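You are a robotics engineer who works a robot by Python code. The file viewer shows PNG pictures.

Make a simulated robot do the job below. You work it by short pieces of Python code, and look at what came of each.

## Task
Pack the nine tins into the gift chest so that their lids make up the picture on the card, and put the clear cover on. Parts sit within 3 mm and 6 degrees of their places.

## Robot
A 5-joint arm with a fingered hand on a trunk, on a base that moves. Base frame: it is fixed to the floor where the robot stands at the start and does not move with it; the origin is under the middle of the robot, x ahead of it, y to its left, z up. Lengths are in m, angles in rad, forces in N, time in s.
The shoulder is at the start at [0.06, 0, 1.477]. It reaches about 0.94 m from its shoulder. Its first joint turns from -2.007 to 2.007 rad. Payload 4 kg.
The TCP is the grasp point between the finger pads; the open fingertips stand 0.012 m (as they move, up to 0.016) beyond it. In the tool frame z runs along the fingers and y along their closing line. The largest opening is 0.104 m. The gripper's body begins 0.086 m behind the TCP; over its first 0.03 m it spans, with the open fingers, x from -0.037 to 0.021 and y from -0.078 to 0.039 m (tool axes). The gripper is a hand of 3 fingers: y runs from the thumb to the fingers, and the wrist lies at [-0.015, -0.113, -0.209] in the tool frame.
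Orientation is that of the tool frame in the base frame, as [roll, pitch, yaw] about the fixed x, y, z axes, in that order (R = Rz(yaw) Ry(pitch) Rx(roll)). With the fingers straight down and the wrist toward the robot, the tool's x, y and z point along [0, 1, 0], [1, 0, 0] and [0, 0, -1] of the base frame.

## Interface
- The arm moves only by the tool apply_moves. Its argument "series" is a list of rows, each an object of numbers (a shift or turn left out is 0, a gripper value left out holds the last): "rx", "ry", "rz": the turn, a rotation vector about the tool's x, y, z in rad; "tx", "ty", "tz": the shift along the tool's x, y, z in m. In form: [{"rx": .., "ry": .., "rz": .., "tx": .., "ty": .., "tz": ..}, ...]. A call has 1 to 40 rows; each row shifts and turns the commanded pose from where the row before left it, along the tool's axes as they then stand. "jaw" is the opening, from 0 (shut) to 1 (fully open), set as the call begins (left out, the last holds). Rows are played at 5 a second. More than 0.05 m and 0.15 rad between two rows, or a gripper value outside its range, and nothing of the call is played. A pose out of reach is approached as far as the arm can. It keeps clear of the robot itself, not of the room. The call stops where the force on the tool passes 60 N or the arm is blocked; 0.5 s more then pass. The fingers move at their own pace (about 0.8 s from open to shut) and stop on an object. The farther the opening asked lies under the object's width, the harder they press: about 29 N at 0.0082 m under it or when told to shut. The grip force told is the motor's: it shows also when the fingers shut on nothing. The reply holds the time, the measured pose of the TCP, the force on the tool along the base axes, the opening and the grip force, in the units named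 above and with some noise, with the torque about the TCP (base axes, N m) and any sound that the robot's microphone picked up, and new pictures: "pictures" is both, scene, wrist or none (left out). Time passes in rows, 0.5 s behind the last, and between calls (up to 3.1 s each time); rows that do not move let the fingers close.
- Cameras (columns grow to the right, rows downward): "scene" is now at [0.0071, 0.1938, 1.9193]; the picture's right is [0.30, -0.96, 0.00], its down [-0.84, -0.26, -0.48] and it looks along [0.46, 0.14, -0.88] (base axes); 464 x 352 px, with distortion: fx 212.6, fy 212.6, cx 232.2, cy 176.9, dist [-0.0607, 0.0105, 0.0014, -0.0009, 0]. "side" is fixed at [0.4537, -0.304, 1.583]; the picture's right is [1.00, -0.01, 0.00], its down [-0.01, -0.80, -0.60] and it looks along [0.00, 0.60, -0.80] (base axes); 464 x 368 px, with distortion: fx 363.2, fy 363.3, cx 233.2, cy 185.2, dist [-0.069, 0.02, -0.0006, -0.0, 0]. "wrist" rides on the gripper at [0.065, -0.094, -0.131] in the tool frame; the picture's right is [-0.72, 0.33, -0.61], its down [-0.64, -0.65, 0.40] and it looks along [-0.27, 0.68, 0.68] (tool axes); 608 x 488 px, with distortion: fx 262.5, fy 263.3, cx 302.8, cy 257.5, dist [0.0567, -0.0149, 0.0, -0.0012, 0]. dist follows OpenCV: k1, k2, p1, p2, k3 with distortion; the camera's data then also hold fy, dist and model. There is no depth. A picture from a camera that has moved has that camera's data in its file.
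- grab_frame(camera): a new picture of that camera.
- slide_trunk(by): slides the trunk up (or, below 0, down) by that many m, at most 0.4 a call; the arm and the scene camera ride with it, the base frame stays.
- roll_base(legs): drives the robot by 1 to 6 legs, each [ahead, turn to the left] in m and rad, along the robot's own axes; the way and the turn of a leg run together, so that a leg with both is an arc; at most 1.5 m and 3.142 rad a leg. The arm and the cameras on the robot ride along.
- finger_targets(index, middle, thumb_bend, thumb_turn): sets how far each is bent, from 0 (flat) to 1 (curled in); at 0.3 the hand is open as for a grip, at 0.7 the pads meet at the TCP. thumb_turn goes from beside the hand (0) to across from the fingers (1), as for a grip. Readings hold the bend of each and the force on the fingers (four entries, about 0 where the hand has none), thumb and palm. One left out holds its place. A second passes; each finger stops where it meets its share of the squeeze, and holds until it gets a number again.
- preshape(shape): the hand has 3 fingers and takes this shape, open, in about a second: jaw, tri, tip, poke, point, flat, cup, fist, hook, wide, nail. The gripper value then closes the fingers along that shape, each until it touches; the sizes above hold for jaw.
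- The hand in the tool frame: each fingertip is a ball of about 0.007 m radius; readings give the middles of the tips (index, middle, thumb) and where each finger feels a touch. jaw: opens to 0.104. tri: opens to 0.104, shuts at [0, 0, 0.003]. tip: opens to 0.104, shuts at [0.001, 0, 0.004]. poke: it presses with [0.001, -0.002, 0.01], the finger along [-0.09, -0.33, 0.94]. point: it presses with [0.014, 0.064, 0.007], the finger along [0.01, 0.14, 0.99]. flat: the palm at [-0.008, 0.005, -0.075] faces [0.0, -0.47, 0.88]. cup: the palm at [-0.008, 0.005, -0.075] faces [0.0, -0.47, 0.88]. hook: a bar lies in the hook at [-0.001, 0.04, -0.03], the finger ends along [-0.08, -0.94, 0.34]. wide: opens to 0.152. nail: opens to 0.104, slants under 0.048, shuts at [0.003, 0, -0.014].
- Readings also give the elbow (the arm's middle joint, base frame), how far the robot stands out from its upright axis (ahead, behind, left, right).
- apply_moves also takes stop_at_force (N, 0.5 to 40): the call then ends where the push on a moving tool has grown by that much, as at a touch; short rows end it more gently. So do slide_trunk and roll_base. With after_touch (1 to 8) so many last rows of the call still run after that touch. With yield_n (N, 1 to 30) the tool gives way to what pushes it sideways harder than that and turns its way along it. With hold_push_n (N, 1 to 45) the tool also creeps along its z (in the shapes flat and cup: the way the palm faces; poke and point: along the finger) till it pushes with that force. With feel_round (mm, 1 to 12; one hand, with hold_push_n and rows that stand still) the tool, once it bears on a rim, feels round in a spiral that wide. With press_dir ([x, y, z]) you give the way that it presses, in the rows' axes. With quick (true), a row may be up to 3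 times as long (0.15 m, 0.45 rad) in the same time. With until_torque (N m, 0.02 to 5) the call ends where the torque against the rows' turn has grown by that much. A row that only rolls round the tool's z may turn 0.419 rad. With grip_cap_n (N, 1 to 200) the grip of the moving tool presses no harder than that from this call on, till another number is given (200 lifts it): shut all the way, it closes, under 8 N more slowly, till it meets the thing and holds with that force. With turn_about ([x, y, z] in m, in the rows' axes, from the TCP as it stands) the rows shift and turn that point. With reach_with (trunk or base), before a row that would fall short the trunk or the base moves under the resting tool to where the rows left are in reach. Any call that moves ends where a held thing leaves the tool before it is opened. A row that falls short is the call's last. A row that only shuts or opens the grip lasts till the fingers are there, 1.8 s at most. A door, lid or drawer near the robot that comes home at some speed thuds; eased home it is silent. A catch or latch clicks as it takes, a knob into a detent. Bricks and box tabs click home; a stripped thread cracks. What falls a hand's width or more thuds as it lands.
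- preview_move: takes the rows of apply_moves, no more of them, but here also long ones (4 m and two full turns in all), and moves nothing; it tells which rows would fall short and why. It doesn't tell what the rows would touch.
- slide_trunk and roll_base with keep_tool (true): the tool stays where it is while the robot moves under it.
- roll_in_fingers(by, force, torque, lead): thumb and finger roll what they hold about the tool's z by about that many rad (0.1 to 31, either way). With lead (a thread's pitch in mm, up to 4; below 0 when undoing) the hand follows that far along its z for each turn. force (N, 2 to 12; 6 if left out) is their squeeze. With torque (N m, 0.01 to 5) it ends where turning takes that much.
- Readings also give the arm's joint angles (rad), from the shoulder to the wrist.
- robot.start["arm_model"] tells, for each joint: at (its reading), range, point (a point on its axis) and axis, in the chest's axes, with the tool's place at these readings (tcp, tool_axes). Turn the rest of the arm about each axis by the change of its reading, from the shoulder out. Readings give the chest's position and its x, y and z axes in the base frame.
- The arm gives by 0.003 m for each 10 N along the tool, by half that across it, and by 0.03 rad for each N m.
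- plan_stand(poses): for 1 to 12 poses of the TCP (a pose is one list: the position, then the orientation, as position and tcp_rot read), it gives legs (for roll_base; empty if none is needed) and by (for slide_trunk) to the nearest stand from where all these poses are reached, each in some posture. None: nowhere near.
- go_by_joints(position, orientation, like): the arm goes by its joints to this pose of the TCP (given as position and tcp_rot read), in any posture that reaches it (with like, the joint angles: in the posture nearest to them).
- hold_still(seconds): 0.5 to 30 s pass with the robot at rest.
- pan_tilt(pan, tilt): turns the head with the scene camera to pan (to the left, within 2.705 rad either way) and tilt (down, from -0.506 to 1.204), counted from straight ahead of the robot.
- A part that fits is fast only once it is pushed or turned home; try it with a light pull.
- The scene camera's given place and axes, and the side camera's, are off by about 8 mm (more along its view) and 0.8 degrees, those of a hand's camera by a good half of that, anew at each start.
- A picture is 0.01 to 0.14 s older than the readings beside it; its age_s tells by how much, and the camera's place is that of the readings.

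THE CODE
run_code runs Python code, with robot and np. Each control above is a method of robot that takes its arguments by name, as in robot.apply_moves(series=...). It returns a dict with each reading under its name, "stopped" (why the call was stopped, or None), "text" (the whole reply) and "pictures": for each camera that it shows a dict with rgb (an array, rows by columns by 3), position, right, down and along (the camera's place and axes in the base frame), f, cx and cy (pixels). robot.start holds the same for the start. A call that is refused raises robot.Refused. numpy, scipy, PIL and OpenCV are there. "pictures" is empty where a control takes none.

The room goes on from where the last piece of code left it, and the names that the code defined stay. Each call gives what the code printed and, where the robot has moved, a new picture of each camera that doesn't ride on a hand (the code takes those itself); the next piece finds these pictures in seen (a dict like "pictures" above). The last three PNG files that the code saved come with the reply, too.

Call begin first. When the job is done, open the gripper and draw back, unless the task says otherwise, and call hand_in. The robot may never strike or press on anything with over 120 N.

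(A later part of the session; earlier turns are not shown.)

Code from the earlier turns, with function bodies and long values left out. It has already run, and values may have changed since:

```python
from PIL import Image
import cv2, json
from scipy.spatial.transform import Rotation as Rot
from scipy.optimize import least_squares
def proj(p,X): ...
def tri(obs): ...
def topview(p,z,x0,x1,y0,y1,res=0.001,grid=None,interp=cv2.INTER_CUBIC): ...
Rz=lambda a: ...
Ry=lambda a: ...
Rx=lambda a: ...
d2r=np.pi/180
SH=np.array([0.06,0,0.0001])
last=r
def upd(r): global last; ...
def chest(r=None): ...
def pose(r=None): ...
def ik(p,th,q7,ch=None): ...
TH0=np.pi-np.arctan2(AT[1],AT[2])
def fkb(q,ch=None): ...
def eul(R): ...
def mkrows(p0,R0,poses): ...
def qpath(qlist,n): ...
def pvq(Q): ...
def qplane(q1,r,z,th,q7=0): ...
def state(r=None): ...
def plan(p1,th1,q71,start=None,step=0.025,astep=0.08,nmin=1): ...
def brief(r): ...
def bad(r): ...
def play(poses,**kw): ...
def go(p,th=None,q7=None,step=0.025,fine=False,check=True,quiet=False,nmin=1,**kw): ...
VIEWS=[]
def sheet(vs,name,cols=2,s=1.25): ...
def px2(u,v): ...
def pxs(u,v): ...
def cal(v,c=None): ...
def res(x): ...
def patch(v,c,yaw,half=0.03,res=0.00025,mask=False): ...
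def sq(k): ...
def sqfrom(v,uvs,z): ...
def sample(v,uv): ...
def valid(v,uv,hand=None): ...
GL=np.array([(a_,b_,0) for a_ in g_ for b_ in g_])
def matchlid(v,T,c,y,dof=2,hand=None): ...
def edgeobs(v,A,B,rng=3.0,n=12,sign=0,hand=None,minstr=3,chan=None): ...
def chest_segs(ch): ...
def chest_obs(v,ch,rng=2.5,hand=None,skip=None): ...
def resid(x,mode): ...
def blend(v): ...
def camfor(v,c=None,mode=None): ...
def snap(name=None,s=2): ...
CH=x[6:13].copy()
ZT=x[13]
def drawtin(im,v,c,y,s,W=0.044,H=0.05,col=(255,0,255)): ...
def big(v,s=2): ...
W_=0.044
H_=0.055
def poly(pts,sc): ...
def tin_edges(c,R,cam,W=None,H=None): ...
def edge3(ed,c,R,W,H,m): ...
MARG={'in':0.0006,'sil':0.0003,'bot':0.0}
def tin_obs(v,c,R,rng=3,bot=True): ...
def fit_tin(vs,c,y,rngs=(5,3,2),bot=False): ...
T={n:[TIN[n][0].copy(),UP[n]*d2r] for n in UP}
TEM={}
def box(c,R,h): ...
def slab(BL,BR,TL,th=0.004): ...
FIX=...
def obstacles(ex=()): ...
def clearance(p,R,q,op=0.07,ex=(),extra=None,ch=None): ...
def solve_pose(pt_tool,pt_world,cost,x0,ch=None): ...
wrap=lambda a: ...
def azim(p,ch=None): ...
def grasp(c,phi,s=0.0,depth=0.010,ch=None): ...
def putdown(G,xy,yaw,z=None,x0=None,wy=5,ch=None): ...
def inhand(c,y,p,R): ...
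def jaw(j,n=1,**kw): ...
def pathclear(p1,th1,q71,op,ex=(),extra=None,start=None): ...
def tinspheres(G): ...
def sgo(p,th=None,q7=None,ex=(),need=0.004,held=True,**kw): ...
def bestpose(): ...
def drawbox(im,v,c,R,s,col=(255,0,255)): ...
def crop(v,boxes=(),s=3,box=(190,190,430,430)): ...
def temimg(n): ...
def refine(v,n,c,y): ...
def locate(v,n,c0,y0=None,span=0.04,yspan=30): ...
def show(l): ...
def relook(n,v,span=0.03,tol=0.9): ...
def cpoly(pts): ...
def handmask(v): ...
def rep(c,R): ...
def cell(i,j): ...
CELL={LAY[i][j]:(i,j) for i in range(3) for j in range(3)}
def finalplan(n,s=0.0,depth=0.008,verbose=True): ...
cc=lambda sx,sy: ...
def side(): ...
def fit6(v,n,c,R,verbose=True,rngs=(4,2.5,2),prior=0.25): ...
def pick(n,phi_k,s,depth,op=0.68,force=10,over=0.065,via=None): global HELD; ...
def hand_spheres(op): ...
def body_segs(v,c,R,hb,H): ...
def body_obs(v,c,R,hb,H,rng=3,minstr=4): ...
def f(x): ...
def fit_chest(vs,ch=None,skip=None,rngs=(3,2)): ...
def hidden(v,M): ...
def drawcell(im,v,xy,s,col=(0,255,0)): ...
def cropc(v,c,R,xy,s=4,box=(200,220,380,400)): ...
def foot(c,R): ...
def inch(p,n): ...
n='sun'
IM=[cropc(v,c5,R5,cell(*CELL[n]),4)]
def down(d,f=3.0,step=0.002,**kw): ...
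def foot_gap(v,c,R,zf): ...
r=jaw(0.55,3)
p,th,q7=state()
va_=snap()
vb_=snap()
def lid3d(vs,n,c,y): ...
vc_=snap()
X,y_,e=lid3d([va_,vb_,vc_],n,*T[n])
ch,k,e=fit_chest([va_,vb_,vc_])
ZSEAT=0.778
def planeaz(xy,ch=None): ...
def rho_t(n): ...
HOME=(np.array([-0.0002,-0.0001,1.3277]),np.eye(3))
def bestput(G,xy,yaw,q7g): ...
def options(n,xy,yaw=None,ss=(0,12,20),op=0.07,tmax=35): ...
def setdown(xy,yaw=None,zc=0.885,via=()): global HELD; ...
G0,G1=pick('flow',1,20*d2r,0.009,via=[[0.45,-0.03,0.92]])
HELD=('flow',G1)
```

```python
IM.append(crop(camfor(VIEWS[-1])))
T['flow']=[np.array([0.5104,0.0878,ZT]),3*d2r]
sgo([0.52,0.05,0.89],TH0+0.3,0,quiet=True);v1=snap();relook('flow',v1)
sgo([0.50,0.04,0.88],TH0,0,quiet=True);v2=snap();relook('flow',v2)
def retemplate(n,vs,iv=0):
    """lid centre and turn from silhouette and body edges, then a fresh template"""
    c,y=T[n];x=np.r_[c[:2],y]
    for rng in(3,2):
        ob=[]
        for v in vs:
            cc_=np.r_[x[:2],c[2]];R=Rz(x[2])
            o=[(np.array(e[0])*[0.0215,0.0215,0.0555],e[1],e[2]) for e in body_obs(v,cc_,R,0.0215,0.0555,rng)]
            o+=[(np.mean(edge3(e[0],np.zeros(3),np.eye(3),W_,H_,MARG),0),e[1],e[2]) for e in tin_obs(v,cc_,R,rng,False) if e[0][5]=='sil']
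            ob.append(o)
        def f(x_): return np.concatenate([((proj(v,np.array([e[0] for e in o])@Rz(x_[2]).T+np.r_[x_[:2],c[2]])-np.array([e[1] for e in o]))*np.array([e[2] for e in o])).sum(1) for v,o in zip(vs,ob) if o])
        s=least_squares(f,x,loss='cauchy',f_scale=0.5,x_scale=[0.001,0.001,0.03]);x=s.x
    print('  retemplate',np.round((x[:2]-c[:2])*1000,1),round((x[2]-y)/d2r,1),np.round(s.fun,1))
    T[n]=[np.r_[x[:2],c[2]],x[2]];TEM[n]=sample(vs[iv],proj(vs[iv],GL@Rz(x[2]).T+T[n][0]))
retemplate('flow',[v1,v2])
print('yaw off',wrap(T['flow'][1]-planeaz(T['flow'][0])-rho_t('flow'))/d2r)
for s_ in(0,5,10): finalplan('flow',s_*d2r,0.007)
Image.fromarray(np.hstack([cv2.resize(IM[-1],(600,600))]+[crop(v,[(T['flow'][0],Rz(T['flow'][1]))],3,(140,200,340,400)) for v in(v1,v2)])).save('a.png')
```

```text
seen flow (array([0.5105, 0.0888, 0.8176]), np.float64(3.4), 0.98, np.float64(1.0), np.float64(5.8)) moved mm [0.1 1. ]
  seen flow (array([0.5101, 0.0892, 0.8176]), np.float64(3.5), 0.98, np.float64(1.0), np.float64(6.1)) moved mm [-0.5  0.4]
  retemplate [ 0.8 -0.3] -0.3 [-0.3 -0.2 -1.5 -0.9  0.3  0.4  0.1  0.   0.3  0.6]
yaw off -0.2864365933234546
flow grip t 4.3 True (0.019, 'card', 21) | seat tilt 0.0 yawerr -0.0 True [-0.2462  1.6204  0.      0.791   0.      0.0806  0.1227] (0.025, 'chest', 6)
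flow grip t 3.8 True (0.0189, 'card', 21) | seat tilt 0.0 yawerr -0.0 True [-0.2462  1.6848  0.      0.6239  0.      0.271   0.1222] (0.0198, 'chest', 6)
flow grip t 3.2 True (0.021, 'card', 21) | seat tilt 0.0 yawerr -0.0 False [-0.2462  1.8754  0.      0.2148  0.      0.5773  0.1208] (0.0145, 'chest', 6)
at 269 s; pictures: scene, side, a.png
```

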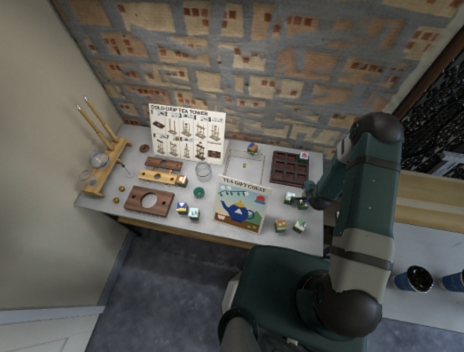

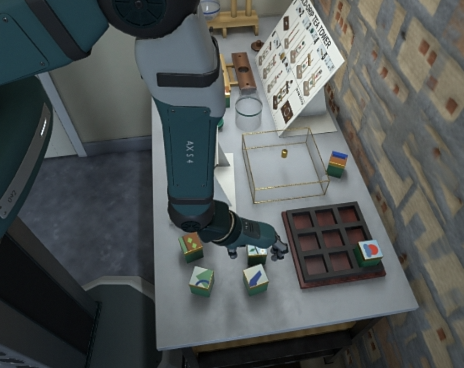

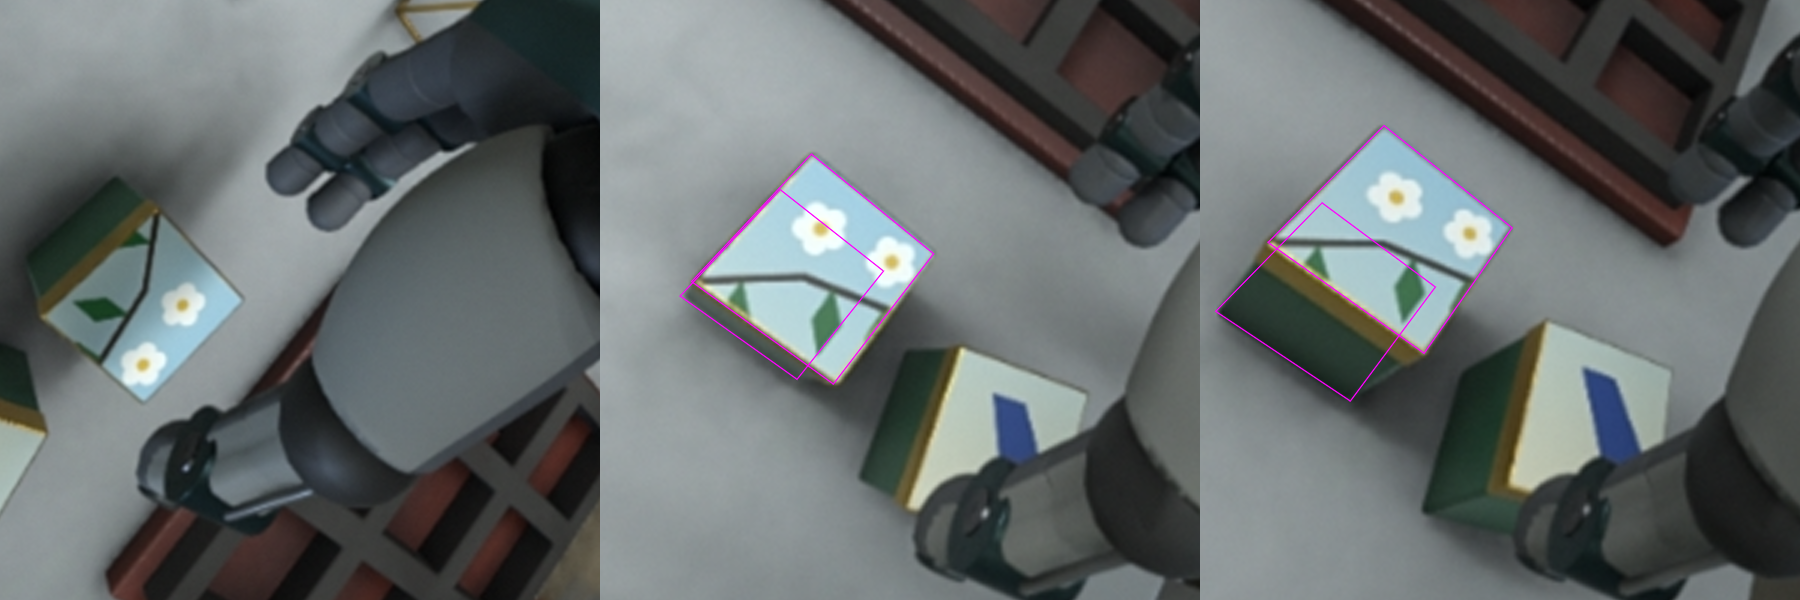

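```python
def matchlid(v,T_,c,y,dof=2,hand=None):
    m=valid(v,proj(v,GL@Rz(y).T+c),hand)
    if m.mean()<0.35: return None
    xy=GL[m,:2]*50
    Q=[np.linalg.qr(np.c_[T_[m,k],T_[m,k][:,None]*xy,np.ones(m.sum()),xy])[0] for k in range(3)]
    def f(d):
        I=sample(v,proj(v,GL[m]@Rz(y+(d[2]*0.05 if dof==3 else 0)).T+c+np.array([d[0],d[1],0])*0.001))
        return np.concatenate([I[:,k]-Q[k]@(Q[k].T@I[:,k]) for k in range(3)])
    s=least_squares(lambda d:f(d-10),np.full(dof,10.),diff_step=0.01,loss='soft_l1',f_scale=8)
    return s.x-10,m.mean(),np.sqrt(np.mean(s.fun**2))
def relook(n,v,span=0.03,tol=0.8):
    l=locate(v,n,T[n][0],T[n][1],span,15)
    print('  seen',n,show(l),'moved mm',None if l is None else np.round((l[0]-T[n][0])[:2]*1000,1))
    if l is None or l[2]<tol*l[3]**2 or l[4]>18: raise RuntimeError('tin not found')
    T[n]=[l[0],T[n][1]+wrap(l[1]-T[n][1])]
def held_pose(v,G0,verbose=True):
    """6-DOF fit, slid along the view ray to the height known from the table"""
    n=HELD[0];pb,Rb=v['best'];c0,R0=pb+Rb@G0[0],Rb@G0[1]
    c,R=fit6(v,n,pb+Rb@HELD[1][0],Rb@HELD[1][1],verbose)
    d=c-v['position'];dz=c[2]-c0[2];c=v['position']+d*(c0[2]+0.3*np.clip(dz,-0.003,0.003)-v['position'][2])/d[2]
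    return c,R,dz
def hover(G0,via=(),zc=0.895):
    global HELD,CHO
    n=HELD[0];xy=cell(*CELL[n]);p,th,q7=state()
    o=putdown(HELD[1],xy,CH[3],CH[2]+0.012,[th,q7],wy=0.7)
    print('  plan tilt %.1f yawerr %.1f'%(o['tilt']/d2r,o['yawerr']/d2r));assert o['ok']
    for w_ in via: sgo(*w_,quiet=True)
    p=state()[0]
    if p[2]<zc-0.003: sgo([p[0],p[1],zc],step=0.015,quiet=True)
    sgo([o['p'][0],o['p'][1],zc],o['th'],o['q7'],quiet=True);v0=snap()
    c,R,dz=held_pose(v0,G0);pb,Rb=v0['best'];HELD=(n,(Rb.T@(c-pb),Rb.T@R))
    ch,k,e=fit_chest([v0]);print('  chest',np.round((ch-CH)[[0,1,3]]*1000,1),k,round(e,2),'|',rep(c,R),'dz %.1f'%(dz*1000))
    if k>=4 and np.linalg.norm((ch-CH)[:2])>0.003: raise RuntimeError('chest moved?')
    o=putdown(HELD[1],xy,CH[3],CH[2]+0.010,[o['th'],o['q7']],wy=0.7)
    sgo(o['p'],o['th'],o['q7'],step=0.012,need=-0.002,quiet=True,stop_at_force=4)
    return align(G0)
def align(G0,zf=None):
    n=HELD[0];v=snap();c,R,dz=held_pose(v,G0)
    f0=foot(c,R);ff,k=foot_gap(v,c,R,f0[2] if zf is None else zf)
    ch,kk,e=fit_chest([v]);off=(ch-CH)[:2]*(0.7 if kk>=6 else 0.3)
    err=(ff+f0)/2 if zf is None else ff
    err=err[:2]-cell(*CELL[n])-off
    print('  ',rep(c,R),'foot',inch(f0,n),'edges',inch(ff,n),k,'chest',np.round((ch-CH)[[0,1,3]]*1000,1),kk,'err',np.round(err*1000,1))
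    IM.append(cropc(v,c,R,cell(*CELL[n]),4))
    return err,f0[2] if zf is None else zf
def lower(G0,err,zf):
    """correct sideways while coming down to 3 mm over the rim, look again, then go in"""
    n=HELD[0]
    for _ in range(3):
        if np.linalg.norm(err)<0.0008 and zf<CH[2]+0.007: break
        p,R=pose();dz=np.clip(zf-CH[2]-0.0035,0,0.004)
        play([(p+np.r_[-err,-dz],R)]);err,zf=align(G0)
    z0=bestpose()[0][2]
    r=down(zf-ZSEAT+0.004,3.0);zend=zf+bestpose()[0][2]-z0
    print('  foot over seat %.1f mm'%((zend-ZSEAT)*1000),r['force'],r['finger forces'],r['grip_width'],bool(r['stopped']))
    return zend-ZSEAT
def release(back=0.0):
    global HELD
    n=HELD[0]
    if back:
        upd(robot.finger_targets(thumb_bend=0.45));p,R=pose()
        play([(p+Rz(CH[3])@[-back,0,0.0],R)])
        play([(p+Rz(CH[3])@[-back,0,0.004*k],R) for k in range(1,5)],stop_at_force=4)
    else: jaw(0.55,3)
    HELD=None;T[n]=[np.r_[cell(*CELL[n]),ZSEAT+H_],CH[3]]
    p=state()[0];go([p[0],p[1],0.885],step=0.012,quiet=True);jaw(0.68)
    v=snap();l=refine(v,n,*T[n]);print('  seated',n,inch(l[0]-[0,0,H_],n),'yaw %.1f'%((l[1]-CH[3])/d2r),round(l[3],1));IM.append(crop(v,[(T[n][0],Rz(T[n][1]))]))
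def showim(name='a.png'): Image.fromarray(np.hstack([cv2.resize(i,(560,560),interpolation=cv2.INTER_AREA) for i in IM[-3:]])).save(name)
G0,G1=pick('flow',0,0,0.008)
err,zf=hover(G0,via=[([0.55,0.08,0.87],)])
d=lower(G0,err,zf);showim()
```

```text
seen flow (array([0.5104, 0.089 , 0.8176]), np.float64(3.3), 0.82, np.float64(0.97), np.float64(12.2)) moved mm [-0.5  0.1]
  closed 0.0402 [5.4, 3.3, 0.1, 0.1, 8.8, 0.0] [0.4, 0.2, -0.1]
  on table (array([0.5091, 0.0888, 0.8176]), np.float64(3.1), np.float64(0.7633928571428571), np.float64(4.350163035075747)) shift [-1.3 -0.2]
  before c=[0.5091 0.0893 0.8388] yaw=3.2 lean(x,y)=[0.4 0.2]
  fit6 edges [-0.3  0.  -0.1 -0.1 -0.1 -0.2 -0.2] phot 5.0 vis 0.76
  lifted c=[0.5083 0.0897 0.84  ] yaw=3.1 lean(x,y)=[0.6 0.2] w 0.0402
  plan tilt 0.1 yawerr -0.2
  fit6 edges [-0.4  0.2 -0.1 -0.6 -0.5 -0.5 -0.7] phot 6.0 vis 0.77
  chest [ 0.7 -0.2 -4.1] 2 0.0 | c=[0.7517 0.1902 0.8998] yaw=6.7 lean(x,y)=[ 0.9 -1.4] dz 0.1
  fit6 edges [-0.3  0.1 -0.3 -0.4 -0.3 -0.5 -0.7] phot 5.9 vis 0.76
   c=[0.7538 0.194  0.8594] yaw=9.3 lean(x,y)=[-0.4  1.1] foot [ 2.4  0.3 26.4] edges [ 2.   0.6 26.4] 5 chest [ 0.1 -0.4  0. ] 1 err [2.1 0.9]
  fit6 edges [-0.2  0.  -0.2 -0.2 -0.2 -0.2 -0.3] phot 5.6 vis 0.75
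   c=[0.7513 0.1935 0.856 ] yaw=9.4 lean(x,y)=[-0.3  1.1] foot [-0.2  0.2 23. ] edges [-0.5  0.5 23. ] 5 chest [ 0.  -0.3  0. ] 1 err [-0.4  0.4]
  fit6 edges [-0.3 -0.  -0.2 -0.2 -0.2 -0.2 -0.4] phot 6.0 vis 0.75
   c=[0.7519 0.1927 0.8516] yaw=9.4 lean(x,y)=[-0.3  1.1] foot [ 0.3 -0.7 18.6] edges [-0.  -0.5 18.6] 5 chest [ 1.6  0.1 -3.1] 5 err [-0.3 -0.6]
  foot over seat 0.3 mm [1.1, -0.1, -0.8] [6.1, 3.7, 0.0, 0.0, 8.8, 0.1] 0.0392 True
at 291 s; pictures: scene, side, a.png
```

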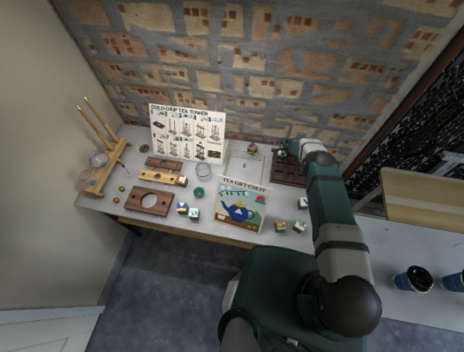

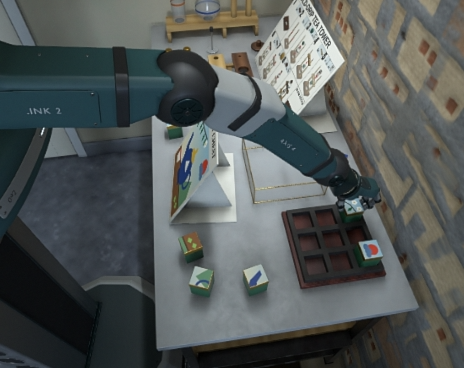

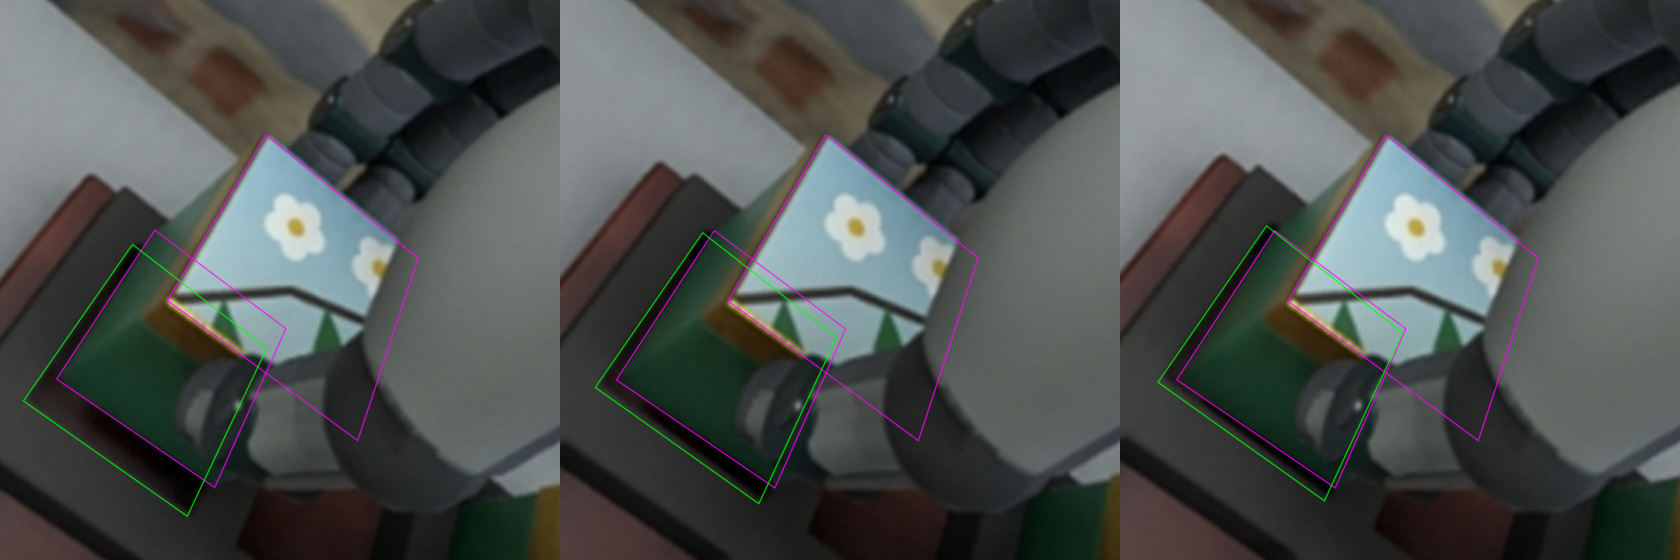

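```python
release()
print('spout');options('spout',[0.50,0.02])
print('hill');options('hill',[0.49,0.03])
print('leaf');options('leaf',[0.49,0.03])
```

```text
seated flow [ 0.6 -0.1  0. ] yaw 2.0 9.4
spout
k 0 s  0 | th 141 q7 -23 t -14 True (0.0365, 'table', 0) | put th 145 q7 4 tilt 16.6 yerr 1.1 True (0.0325, 'hill', 14)
k 0 s 12 | th 153 q7 -22 t -10 True (0.0221, 'table', 0) | put th 156 q7 3 tilt 11.0 yerr 0.5 True (0.0356, 'hill', 13)
k 0 s 20 | th 162 q7 -22 t -7 True (0.0125, 'table', 0) | put th 164 q7 3 tilt 7.4 yerr 0.2 True (0.0379, 'hill', 13)
k 2 s  0 | th 219 q7 156 t -15 True (0.0364, 'table', 0) | put th 210 q7 -167 tilt 22.3 yerr 1.7 True (0.0207, 'hill', 2)
k 2 s 12 | th 207 q7 157 t -10 True (0.0221, 'table', 0) | put th 202 q7 -170 tilt 14.1 yerr 0.7 True (0.0177, 'hill', 2)
k 2 s 20 | th 198 q7 158 t -7 True (0.0125, 'table', 0) | put th 195 q7 -171 tilt 9.2 yerr 0.3 True (0.0123, 'hill', 3)
hill
k 0 s  0 | th 220 q7 -153 t 17 True (0.0225, 'leaf', 8) | put th 145 q7 -1 tilt 17.7 yerr -1.2 True (0.0068, 'spout', 6)
k 0 s 12 | th 207 q7 -154 t 12 True (0.0212, 'leaf', 9) | put th 156 q7 -0 tilt 11.7 yerr -0.5 True (0.0026, 'spout', 6)
k 0 s 20 | th 198 q7 -155 t 8 True (0.0121, 'table', 6) | put th 163 q7 -0 tilt 7.8 yerr -0.2 True (-0.0002, 'spout', 6)
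k 2 s  0 | th 142 q7 15 t 9 True (0.0368, 'table', 6) | put th 216 q7 179 tilt 9.7 yerr -1.0 False (0.0002, 'spout', 12)
k 2 s 12 | th 154 q7 15 t 7 True (0.0224, 'table', 6) | put th 205 q7 -179 tilt 6.1 yerr -0.4 False (0.0004, 'spout', 12)
k 2 s 20 | th 163 q7 14 t 5 True (0.0127, 'table', 6) | put th 197 q7 -179 tilt 4.0 yerr -0.2 False (-0.0007, 'spout', 12)
leaf
k 0 s  0 | th 217 q7 -182 t -1 False (-0.0021, 'card', 20) | put th 143 q7 -5 tilt 1.8 yerr -0.1 True (0.0027, 'spout', 6)
k 0 s 12 | th 205 q7 -182 t -1 False (0.0098, 'card', 20) | put th 155 q7 -5 tilt 1.2 yerr -0.1 True (0.0015, 'spout', 6)
k 0 s 20 | th 197 q7 -182 t -1 False (0.0133, 'table', 0) | put th 163 q7 -5 tilt 0.8 yerr -0.0 True (-0.0003, 'spout', 6)
k 2 s  0 | th 143 q7 -7 t -4 True (0.0378, 'table', 0) | put th 217 q7 179 tilt 3.3 yerr 0.3 False (0.0039, 'spout', 12)
k 2 s 12 | th 155 q7 -7 t -3 True (0.023, 'table', 0) | put th 205 q7 178 tilt 2.0 yerr 0.1 False (0.0026, 'spout', 12)
k 2 s 20 | th 163 q7 -6 t -2 True (0.0131, 'table', 0) | put th 197 q7 178 tilt 1.4 yerr 0.1 False (0.0007, 'spout', 12)
at 295 s; pictures: scene, side
```

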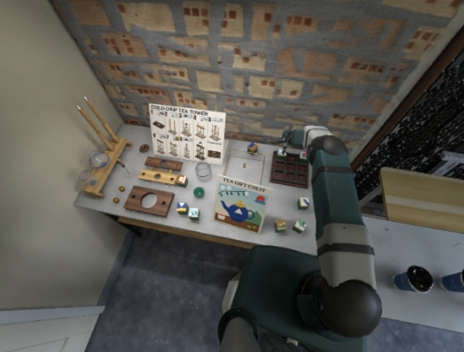

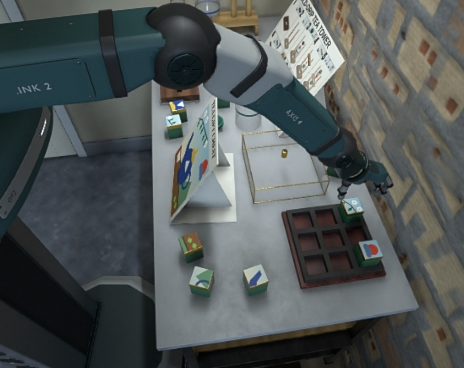

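```python
sgo([0.62,0.08,0.91],TH0+0.2,0,quiet=True)
G0,G1=pick('spout',0,20*d2r,0.009)
HELD=('spout',G1)
setdown([0.50,0.02],zc=0.83)
showim()
for s_ in(0,-6,-10): finalplan('spout',s_*d2r,0.007)
```

```text
seen spout (array([0.5066, 0.0157, 0.8176]), np.float64(20.2), 1.0, np.float64(1.0), np.float64(2.9)) moved mm [ 0.9 -0.1]
  closed 0.0422 [6.4, 3.1, 0.1, 0.0, 9.1, 0.1] [0.6, -0.5, 0.3]
  on table (array([0.507 , 0.0161, 0.8176]), np.float64(21.3), np.float64(0.5653698979591837), np.float64(5.513770630946736)) shift [0.4 0.4]
  before c=[0.5062 0.0152 0.8382] yaw=21.3 lean(x,y)=[-0.   0.1]
  fit6 edges [ 0.3 -0.2 -0.2 -0.2  0.   0.5  0.9] phot 6.5 vis 0.58
  lifted c=[0.5063 0.0159 0.8388] yaw=18.8 lean(x,y)=[5.8 1.7] w 0.0426
  put tilt 8.0
  fit6 edges [ 0.3 -0.4 -0.2 -0.   0.1] phot 4.3 vis 0.58
  carried c=[0.5011 0.0127 0.8523] yaw=-4.7 lean(x,y)=[ 0.6 -8. ] 
  expected c=[0.5015 0.0123 0.8517] yaw=-5.1 lean(x,y)=[ 0.3 -8. ] 0.0426
  touch at -4.2 mm [-0.1, -0.2, 1.1] True
  seen spout (array([0.4974, 0.0152, 0.8176]), np.float64(-1.7), 0.99, np.float64(1.0), np.float64(3.2)) moved mm [-2.6 -4.8]
  yaw off by 4.6
spout grip t 1.3 True (0.0269, 'hill', 14) | seat tilt 2.1 yawerr 1.4 True [-0.2537  1.4527  0.      1.1958  0.     -0.1518  0.1   ] (-0.0047, 'flow', 7)
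spout grip t 1.5 True (0.0229, 'hill', 14) | seat tilt 2.3 yawerr 1.9 True [-0.2539  1.4601  0.      1.2596  0.     -0.3277  0.0958] (-0.0035, 'flow', 7)
spout grip t 1.6 True (0.0216, 'hill', 14) | seat tilt 2.3 yawerr 2.2 True [-0.2542  1.4733  0.      1.2896  0.     -0.4407  0.0925] (-0.0026, 'flow', 7)
at 320 s; pictures: scene, side, a.png
```

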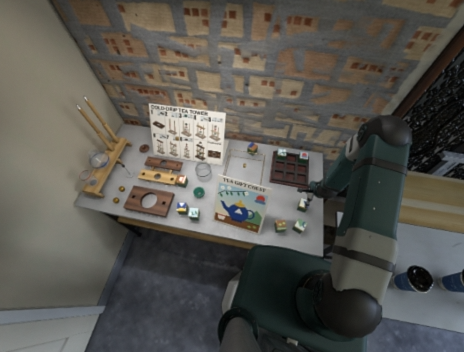

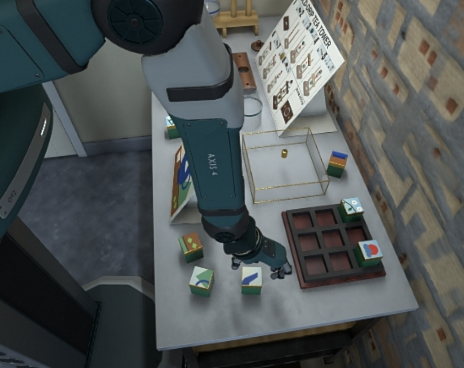

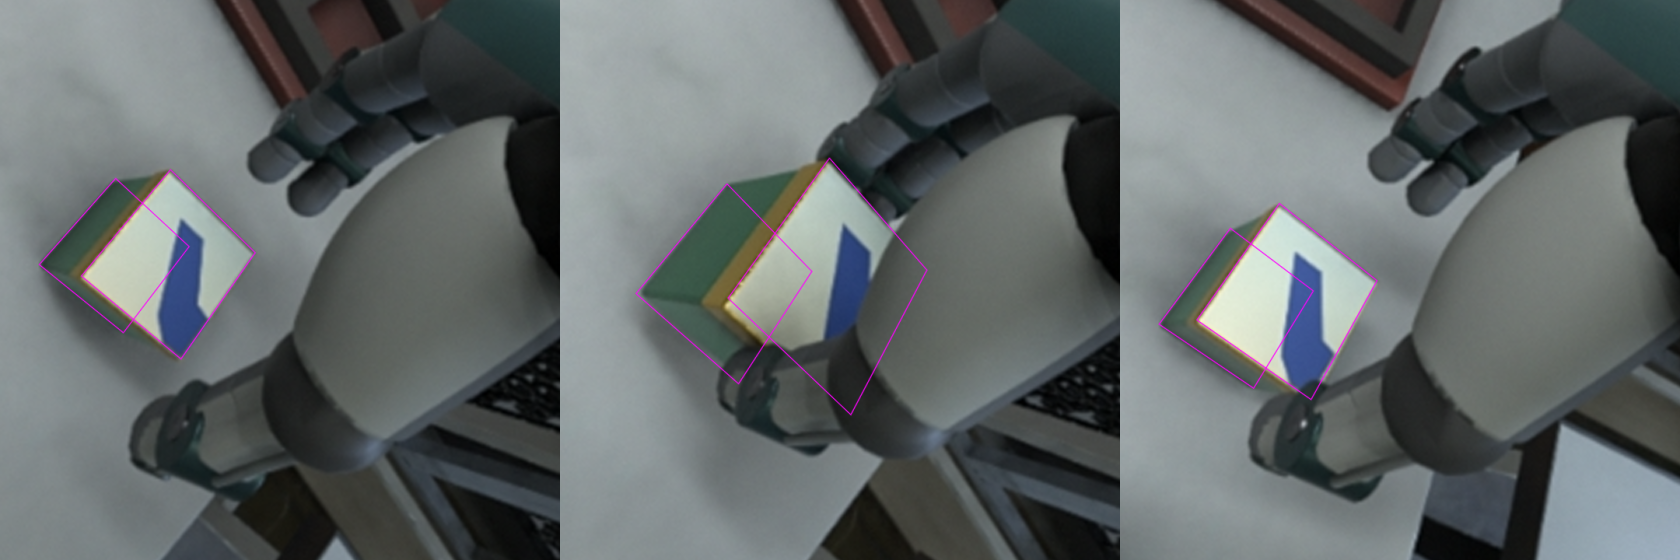

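```python
G0,G1=pick('spout',0,8*d2r,0.009)
HELD=('spout',G1)
setdown([0.50,0.02],zc=0.83)
finalplan('spout',-5*d2r,0.006)
G0,G1=pick('spout',0,-5*d2r,0.006)
err,zf=hover(G0,via=[([0.53,0.04,0.88],)])
showim()
```

```text
seen spout (array([0.4972, 0.0152, 0.8176]), np.float64(-1.7), 1.0, np.float64(1.0), np.float64(2.9)) moved mm [-0.2 -0.1]
  closed 0.0407 [5.7, 3.4, 0.0, 0.0, 9.0, 0.1] [0.5, -0.5, -0.5]
  on table (array([0.4973, 0.0149, 0.8176]), np.float64(-1.8), np.float64(0.6677295918367347), np.float64(4.487084294512645)) shift [ 0.1 -0.2]
  before c=[0.4972 0.0155 0.8397] yaw=-1.8 lean(x,y)=[ 0. -0.]
  fit6 edges [ 0.1  0.  -0.2  0.   0.   0.3] phot 4.7 vis 0.67
  lifted c=[0.497  0.0159 0.8407] yaw=-3.0 lean(x,y)=[ 3.3 -0.6] w 0.0407
  put tilt 2.2
  fit6 edges [-0.  -0.2 -0.3 -0.2  0.   0.5] phot 4.6 vis 0.67
  carried c=[0.5004 0.0159 0.8489] yaw=-5.2 lean(x,y)=[ 0.2 -1.5] 
  expected c=[0.5005 0.0158 0.8486] yaw=-5.1 lean(x,y)=[-0.1 -1.8] 0.0407
  touch at 0.2 mm [-0.2, 1.0, 0.3] True
  seen spout (array([0.5011, 0.0182, 0.8176]), np.float64(-4.3), 0.99, np.float64(0.99), np.float64(4.2)) moved mm [ 1.1 -1.8]
  yaw off by 1.6
spout grip t 3.7 True (0.0265, 'hill', 14) | seat tilt 0.8 yawerr 0.7 True [-0.2544  1.457   0.      1.2547  0.     -0.3055  0.1189] (-0.0032, 'flow', 7)
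  seen spout (array([0.5011, 0.0185, 0.8176]), np.float64(-4.3), 0.98, np.float64(0.95), np.float64(3.5)) moved mm [0.  0.4]
  closed 0.0392 [5.5, 3.5, 0.0, 0.0, 8.9, 0.0] [0.1, 0.3, -0.7]
  on table (array([0.5011, 0.0185, 0.8176]), np.float64(-5.0), np.float64(0.7720025510204082), np.float64(3.458323802180137)) shift [-0.  -0.1]
  before c=[0.5018 0.019  0.8372] yaw=-5.0 lean(x,y)=[-0. -0.]
  fit6 edges [-0.2 -0.2 -0.3 -0.   0.3 -0.5 -0.1  0.6] phot 3.5 vis 0.77
  lifted c=[0.5004 0.0196 0.8387] yaw=-6.0 lean(x,y)=[ 1.3 -2.1] w 0.0391
  plan tilt 0.3 yawerr 0.6
  fit6 edges [-0.5 -0.4 -0.5  0.1 -0.2  0.1  0.8] phot 3.9 vis 0.77
  chest [ 1.5 -0.6 -1.6] 9 0.08 | c=[0.6885 0.1826 0.8986] yaw=8.2 lean(x,y)=[1.9 0.1] dz 1.4
  fit6 edges [-0.5 -0.1  0.   0.3 -0.4  0.1  0.3] phot 3.9 vis 0.77
   c=[0.6922 0.1845 0.8578] yaw=8.7 lean(x,y)=[ 0.  -1.9] foot [ 1.2  2.9 24.9] edges [ 0.6  3.3 24.9] 6 chest [ 0.9 -0.1 -3.2] 6 err [-0.2  3.2]
at 353 s; pictures: scene, side, a.png
```

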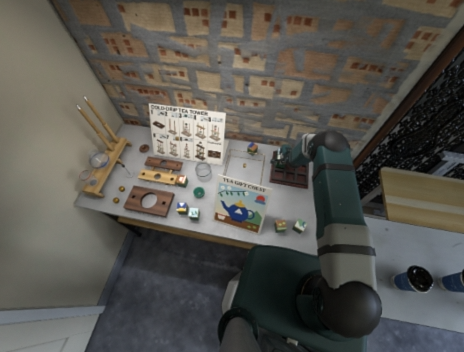

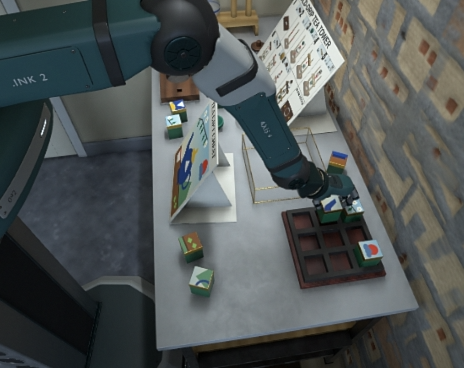

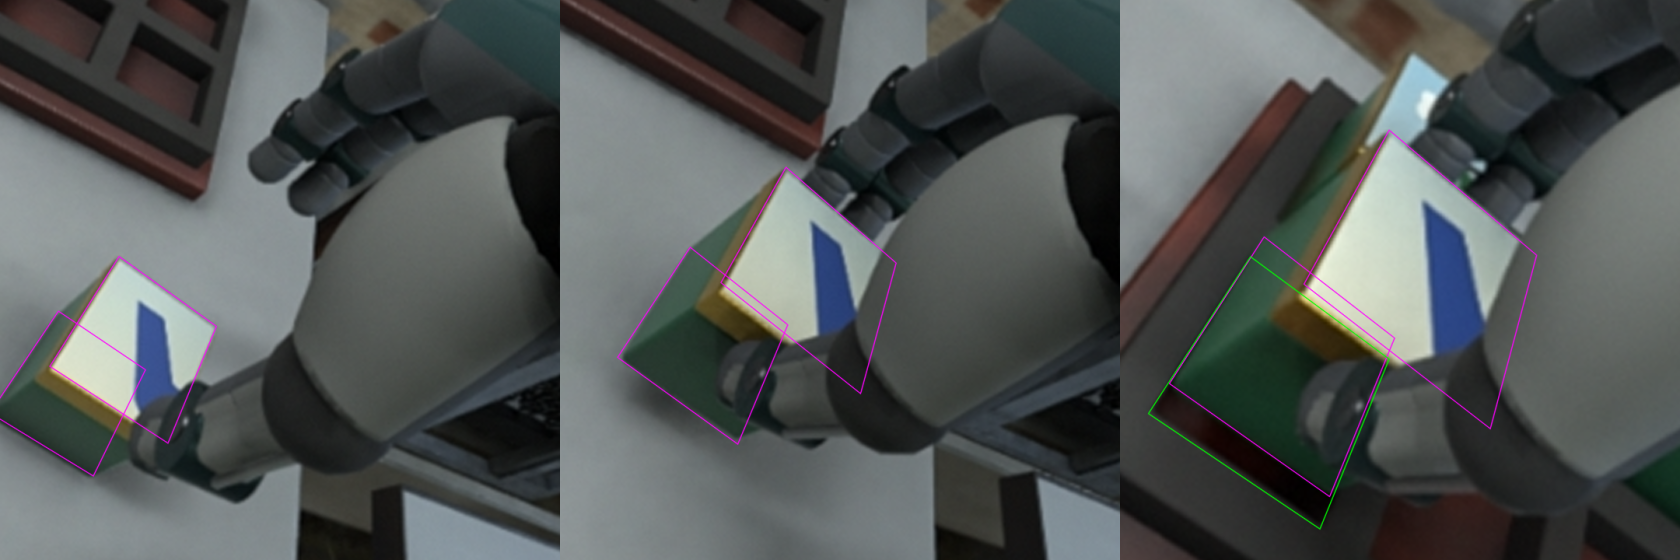

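```python
d=lower(G0,err,zf);v=snap();IM.append(crop(v));showim();print(last['text'])
```

```text
fit6 edges [-0.3 -0.5 -0.2  0.1 -0.5 -0.1  0.5] phot 4.0 vis 0.77
   c=[0.6928 0.1811 0.854 ] yaw=8.4 lean(x,y)=[ 0.2 -1.6] foot [ 1.1 -0.8 21.1] edges [ 0.5 -0.3 21.1] 6 chest [ 1.  -0.5 -2.6] 7 err [ 0.2 -0.1]
  foot over seat 4.6 mm [-1.2, 0.7, 1.4] [5.5, 5.7, 0.0, 0.0, 10.2, 0.0] 0.0395 True
time_s: 357.8
position: [0.6917, 0.182, 0.833]
tcp_rot: [3.027, -0.071, 1.749]
force: [-1.4, -0.1, -0.1]
mean force: [-2.01, 0.02, 0.32]
torque: [0.04, -0.07, 0.01]
grip_width: 0.0395
gripper_force: 9.9
shape: jaw
bend: [0.56, 0.56, 0.55, 1.0]
finger forces: [5.5, 5.6, 0.1, 0.1, 10.1, 0.1]
fingertips: [[0.0059, 0.0255, 0.0046], [-0.0105, 0.0247, 0.0038], [0.0001, -0.0302, 0.0024]]
touch: [[0.0058, 0.0206, 0.0028], [-0.0115, 0.0252, 0.0029], [0.0, -0.0251, 0.0035]]
joint angles: [-0.253, 1.449, 0.0, 1.276, 0.0, -0.346, 0.103]
elbow: [0.3898, 0.086, 1.3348]
trunk travel left (down, up): [-0.844, 0.146]
robot x, y, heading: [-0.0039, 0.0026, -0.003]
stands out: [0.754, 0.286, 0.326, 0.326]
chest position: [0.0005, 0.0001, 1.3308]
chest axes: [[1.0, 0.0, 0.0001], [0.0, 1.0, -0.0001], [-0.0001, 0.0001, 1.0]]
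head pan, tilt: [0.351, 1.049]
at 358 s; pictures: scene, side, a.png
```

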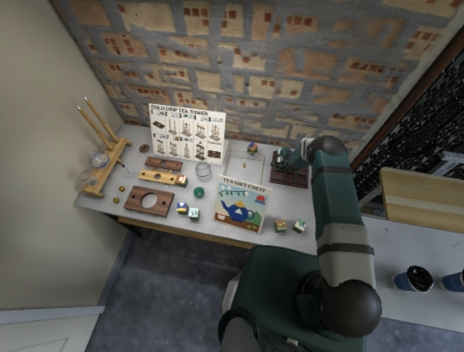

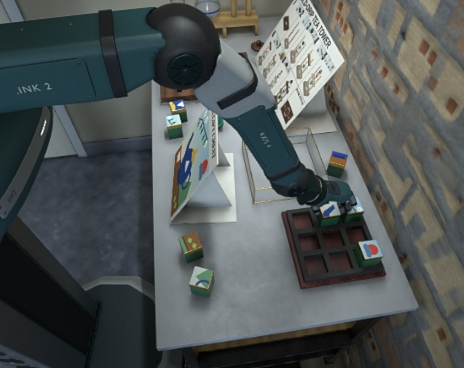

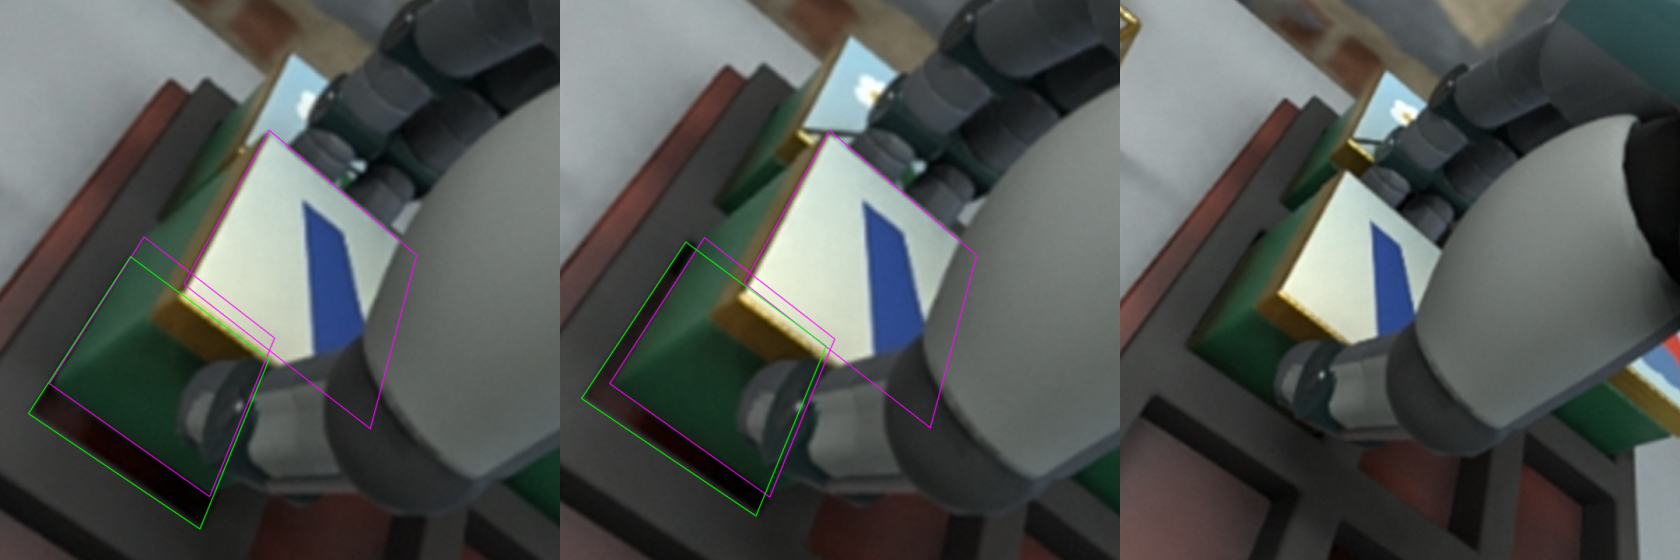

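```python
def seatcheck(v,names):
    for k in names:
        l=refine(v,k,*T[k])
        if l: print('  seated',k,inch(l[0]-[0,0,H_],k),'yaw %.1f'%((l[1]-CH[3])/d2r),'vis %.2f'%l[2],round(l[3],1))
def release(gap=False):
    global HELD
    n=HELD[0]
    if gap:
        p,R=pose();play([(p+[0,0,0.001],R)])
        r=upd(robot.finger_targets(thumb_bend=0.46));print('  ',brief(r)[:200],r['finger forces'])
    else: jaw(0.55,3)
    HELD=None;T[n]=[np.r_[cell(*CELL[n]),ZSEAT+H_],CH[3]]
    p,R=pose();play([(p+[0,0,0.004*k],R) for k in range(1,6)],stop_at_force=4)
    p=state()[0];go([p[0],p[1],0.885],step=0.012,quiet=True);jaw(0.68)
    v=snap();seatcheck(v,[k for k in T if T[k][0][2]>0.825]);IM.append(crop(v,[(T[n][0],Rz(T[n][1]))]))
release(True)
sgo([0.70,0.10,0.92],TH0+0.4,0,quiet=True);v=snap();seatcheck(v,['sun','flow','spout']);print(fit_chest([v])[0]-CH)
IM.append(big(v,1)[:400,:400]);showim()
```

```text
t=359 p=[0.6927 0.1829 0.8342] F=[1.0, 0.2, -0.5] w=0.0538 g=0.1 [0.2, 0.0, 0.0, 0.1, 0.1, 0.0]
  seated spout [ 1.7 -1.2  0. ] yaw -0.2 vis 0.94 8.0
  seated flow [ 2.1 -0.6  0. ] yaw 1.9 vis 0.65 7.4
  seated flow [0.8 0.4 0. ] yaw 1.8 vis 1.00 3.5
  seated spout [ 0.5 -0.6  0. ] yaw -0.1 vis 1.00 3.2
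[ 0.0008 -0.0001  0.     -0.      0.      0.      0.    ]
at 365 s; pictures: scene, side, a.png
```

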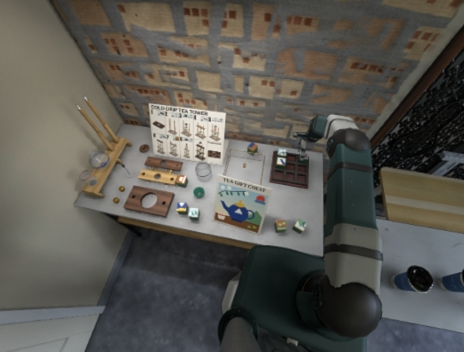

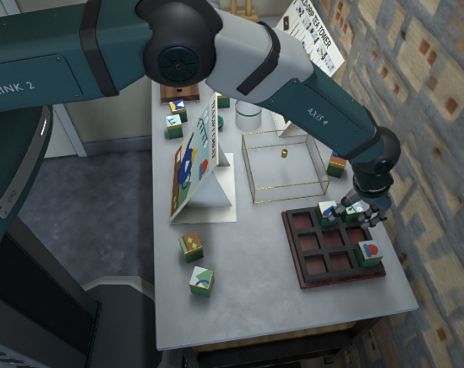

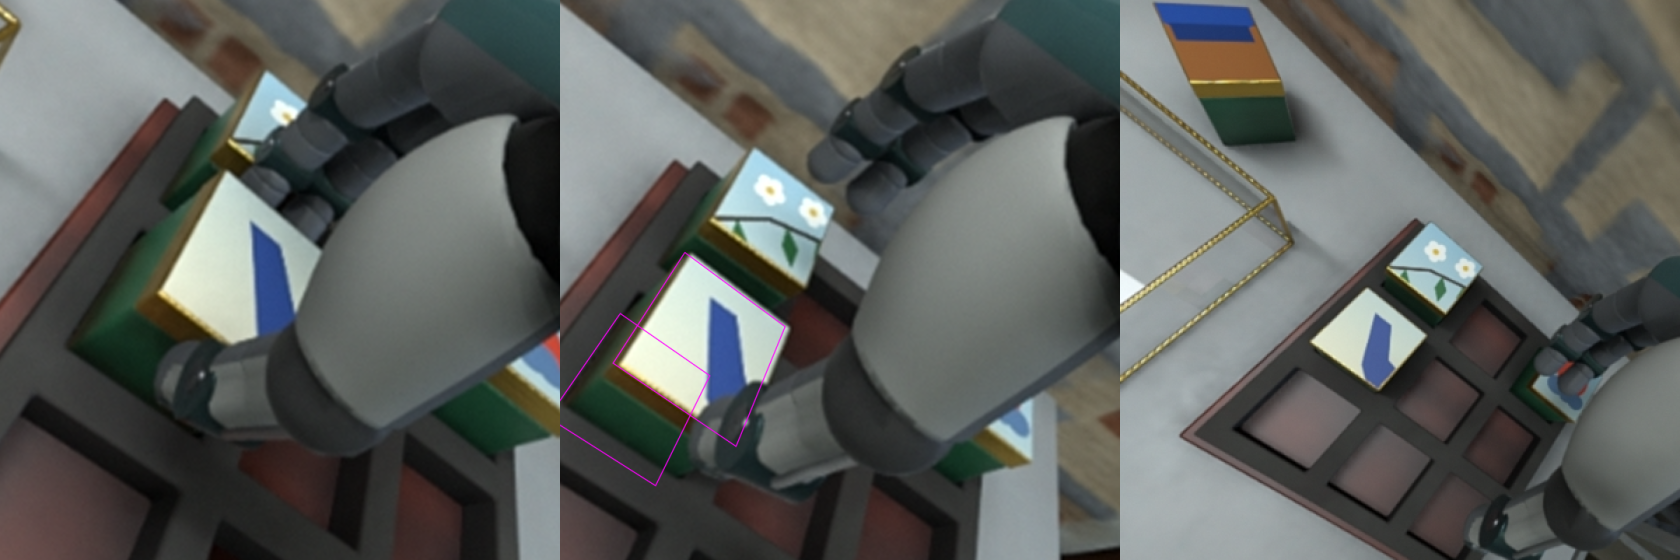

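```python
CH[0]+=0.0007;CH[1]-=0.0002
FIX['chest']=box([CH[0],CH[1],0.778],Rz(CH[3]),[0.103,0.103,0.015])
sgo([0.52,0.0,0.92],TH0+0.3,0,quiet=True)
G0,G1=pick('hill',0,15*d2r,0.009,via=[[0.47,-0.02,0.92]])
HELD=('hill',G1)
setdown([0.50,0.02],via=[([0.46,-0.02,0.89],160*d2r,0)],zc=0.885)
showim()
finalplan('hill',-5*d2r,0.006);
```

```text
seen hill (array([0.3855, 0.0113, 0.8176]), np.float64(166.0), 0.99, np.float64(1.0), np.float64(1.8)) moved mm [0.  0.6]
  closed 0.0412 [5.9, 3.3, 0.0, 0.0, 8.9, 0.0] [-0.8, -1.2, 1.0]
  on table (array([0.3877, 0.0104, 0.8176]), np.float64(166.6), np.float64(0.6664540816326531), np.float64(3.5120227085735496)) shift [ 2.2 -0.9]
  before c=[0.3872 0.0103 0.8373] yaw=166.6 lean(x,y)=[-0.1 -0. ]
  fit6 edges [-0.] phot 3.7 vis 0.66
  lifted c=[0.3873 0.0104 0.8375] yaw=167.2 lean(x,y)=[-1.7  0.4] w 0.0416
  put tilt 9.9
  fit6 edges [-0.1] phot 4.1 vis 0.66
  carried c=[0.5005 0.0297 0.8971] yaw=4.3 lean(x,y)=[ 0.7 10. ] 
  expected c=[0.5006 0.0296 0.8968] yaw=4.6 lean(x,y)=[0.2 9.8] 0.0414
  touch at -1.4 mm [0.3, -0.6, -0.6] True
  seen hill (array([0.4982, 0.0263, 0.8176]), np.float64(2.1), 0.96, np.float64(1.0), np.float64(3.1)) moved mm [-1.8  6.3]
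  yaw off by -3.8
hill grip t -0.3 True (0.0351, 'table', 12) | seat tilt 1.9 yawerr -1.5 True [-0.0803  1.4468  0.      1.2696  0.     -0.3071 -0.057 ] (-0.0029, 'sun', 1)
at 407 s; pictures: scene, side, a.png
```

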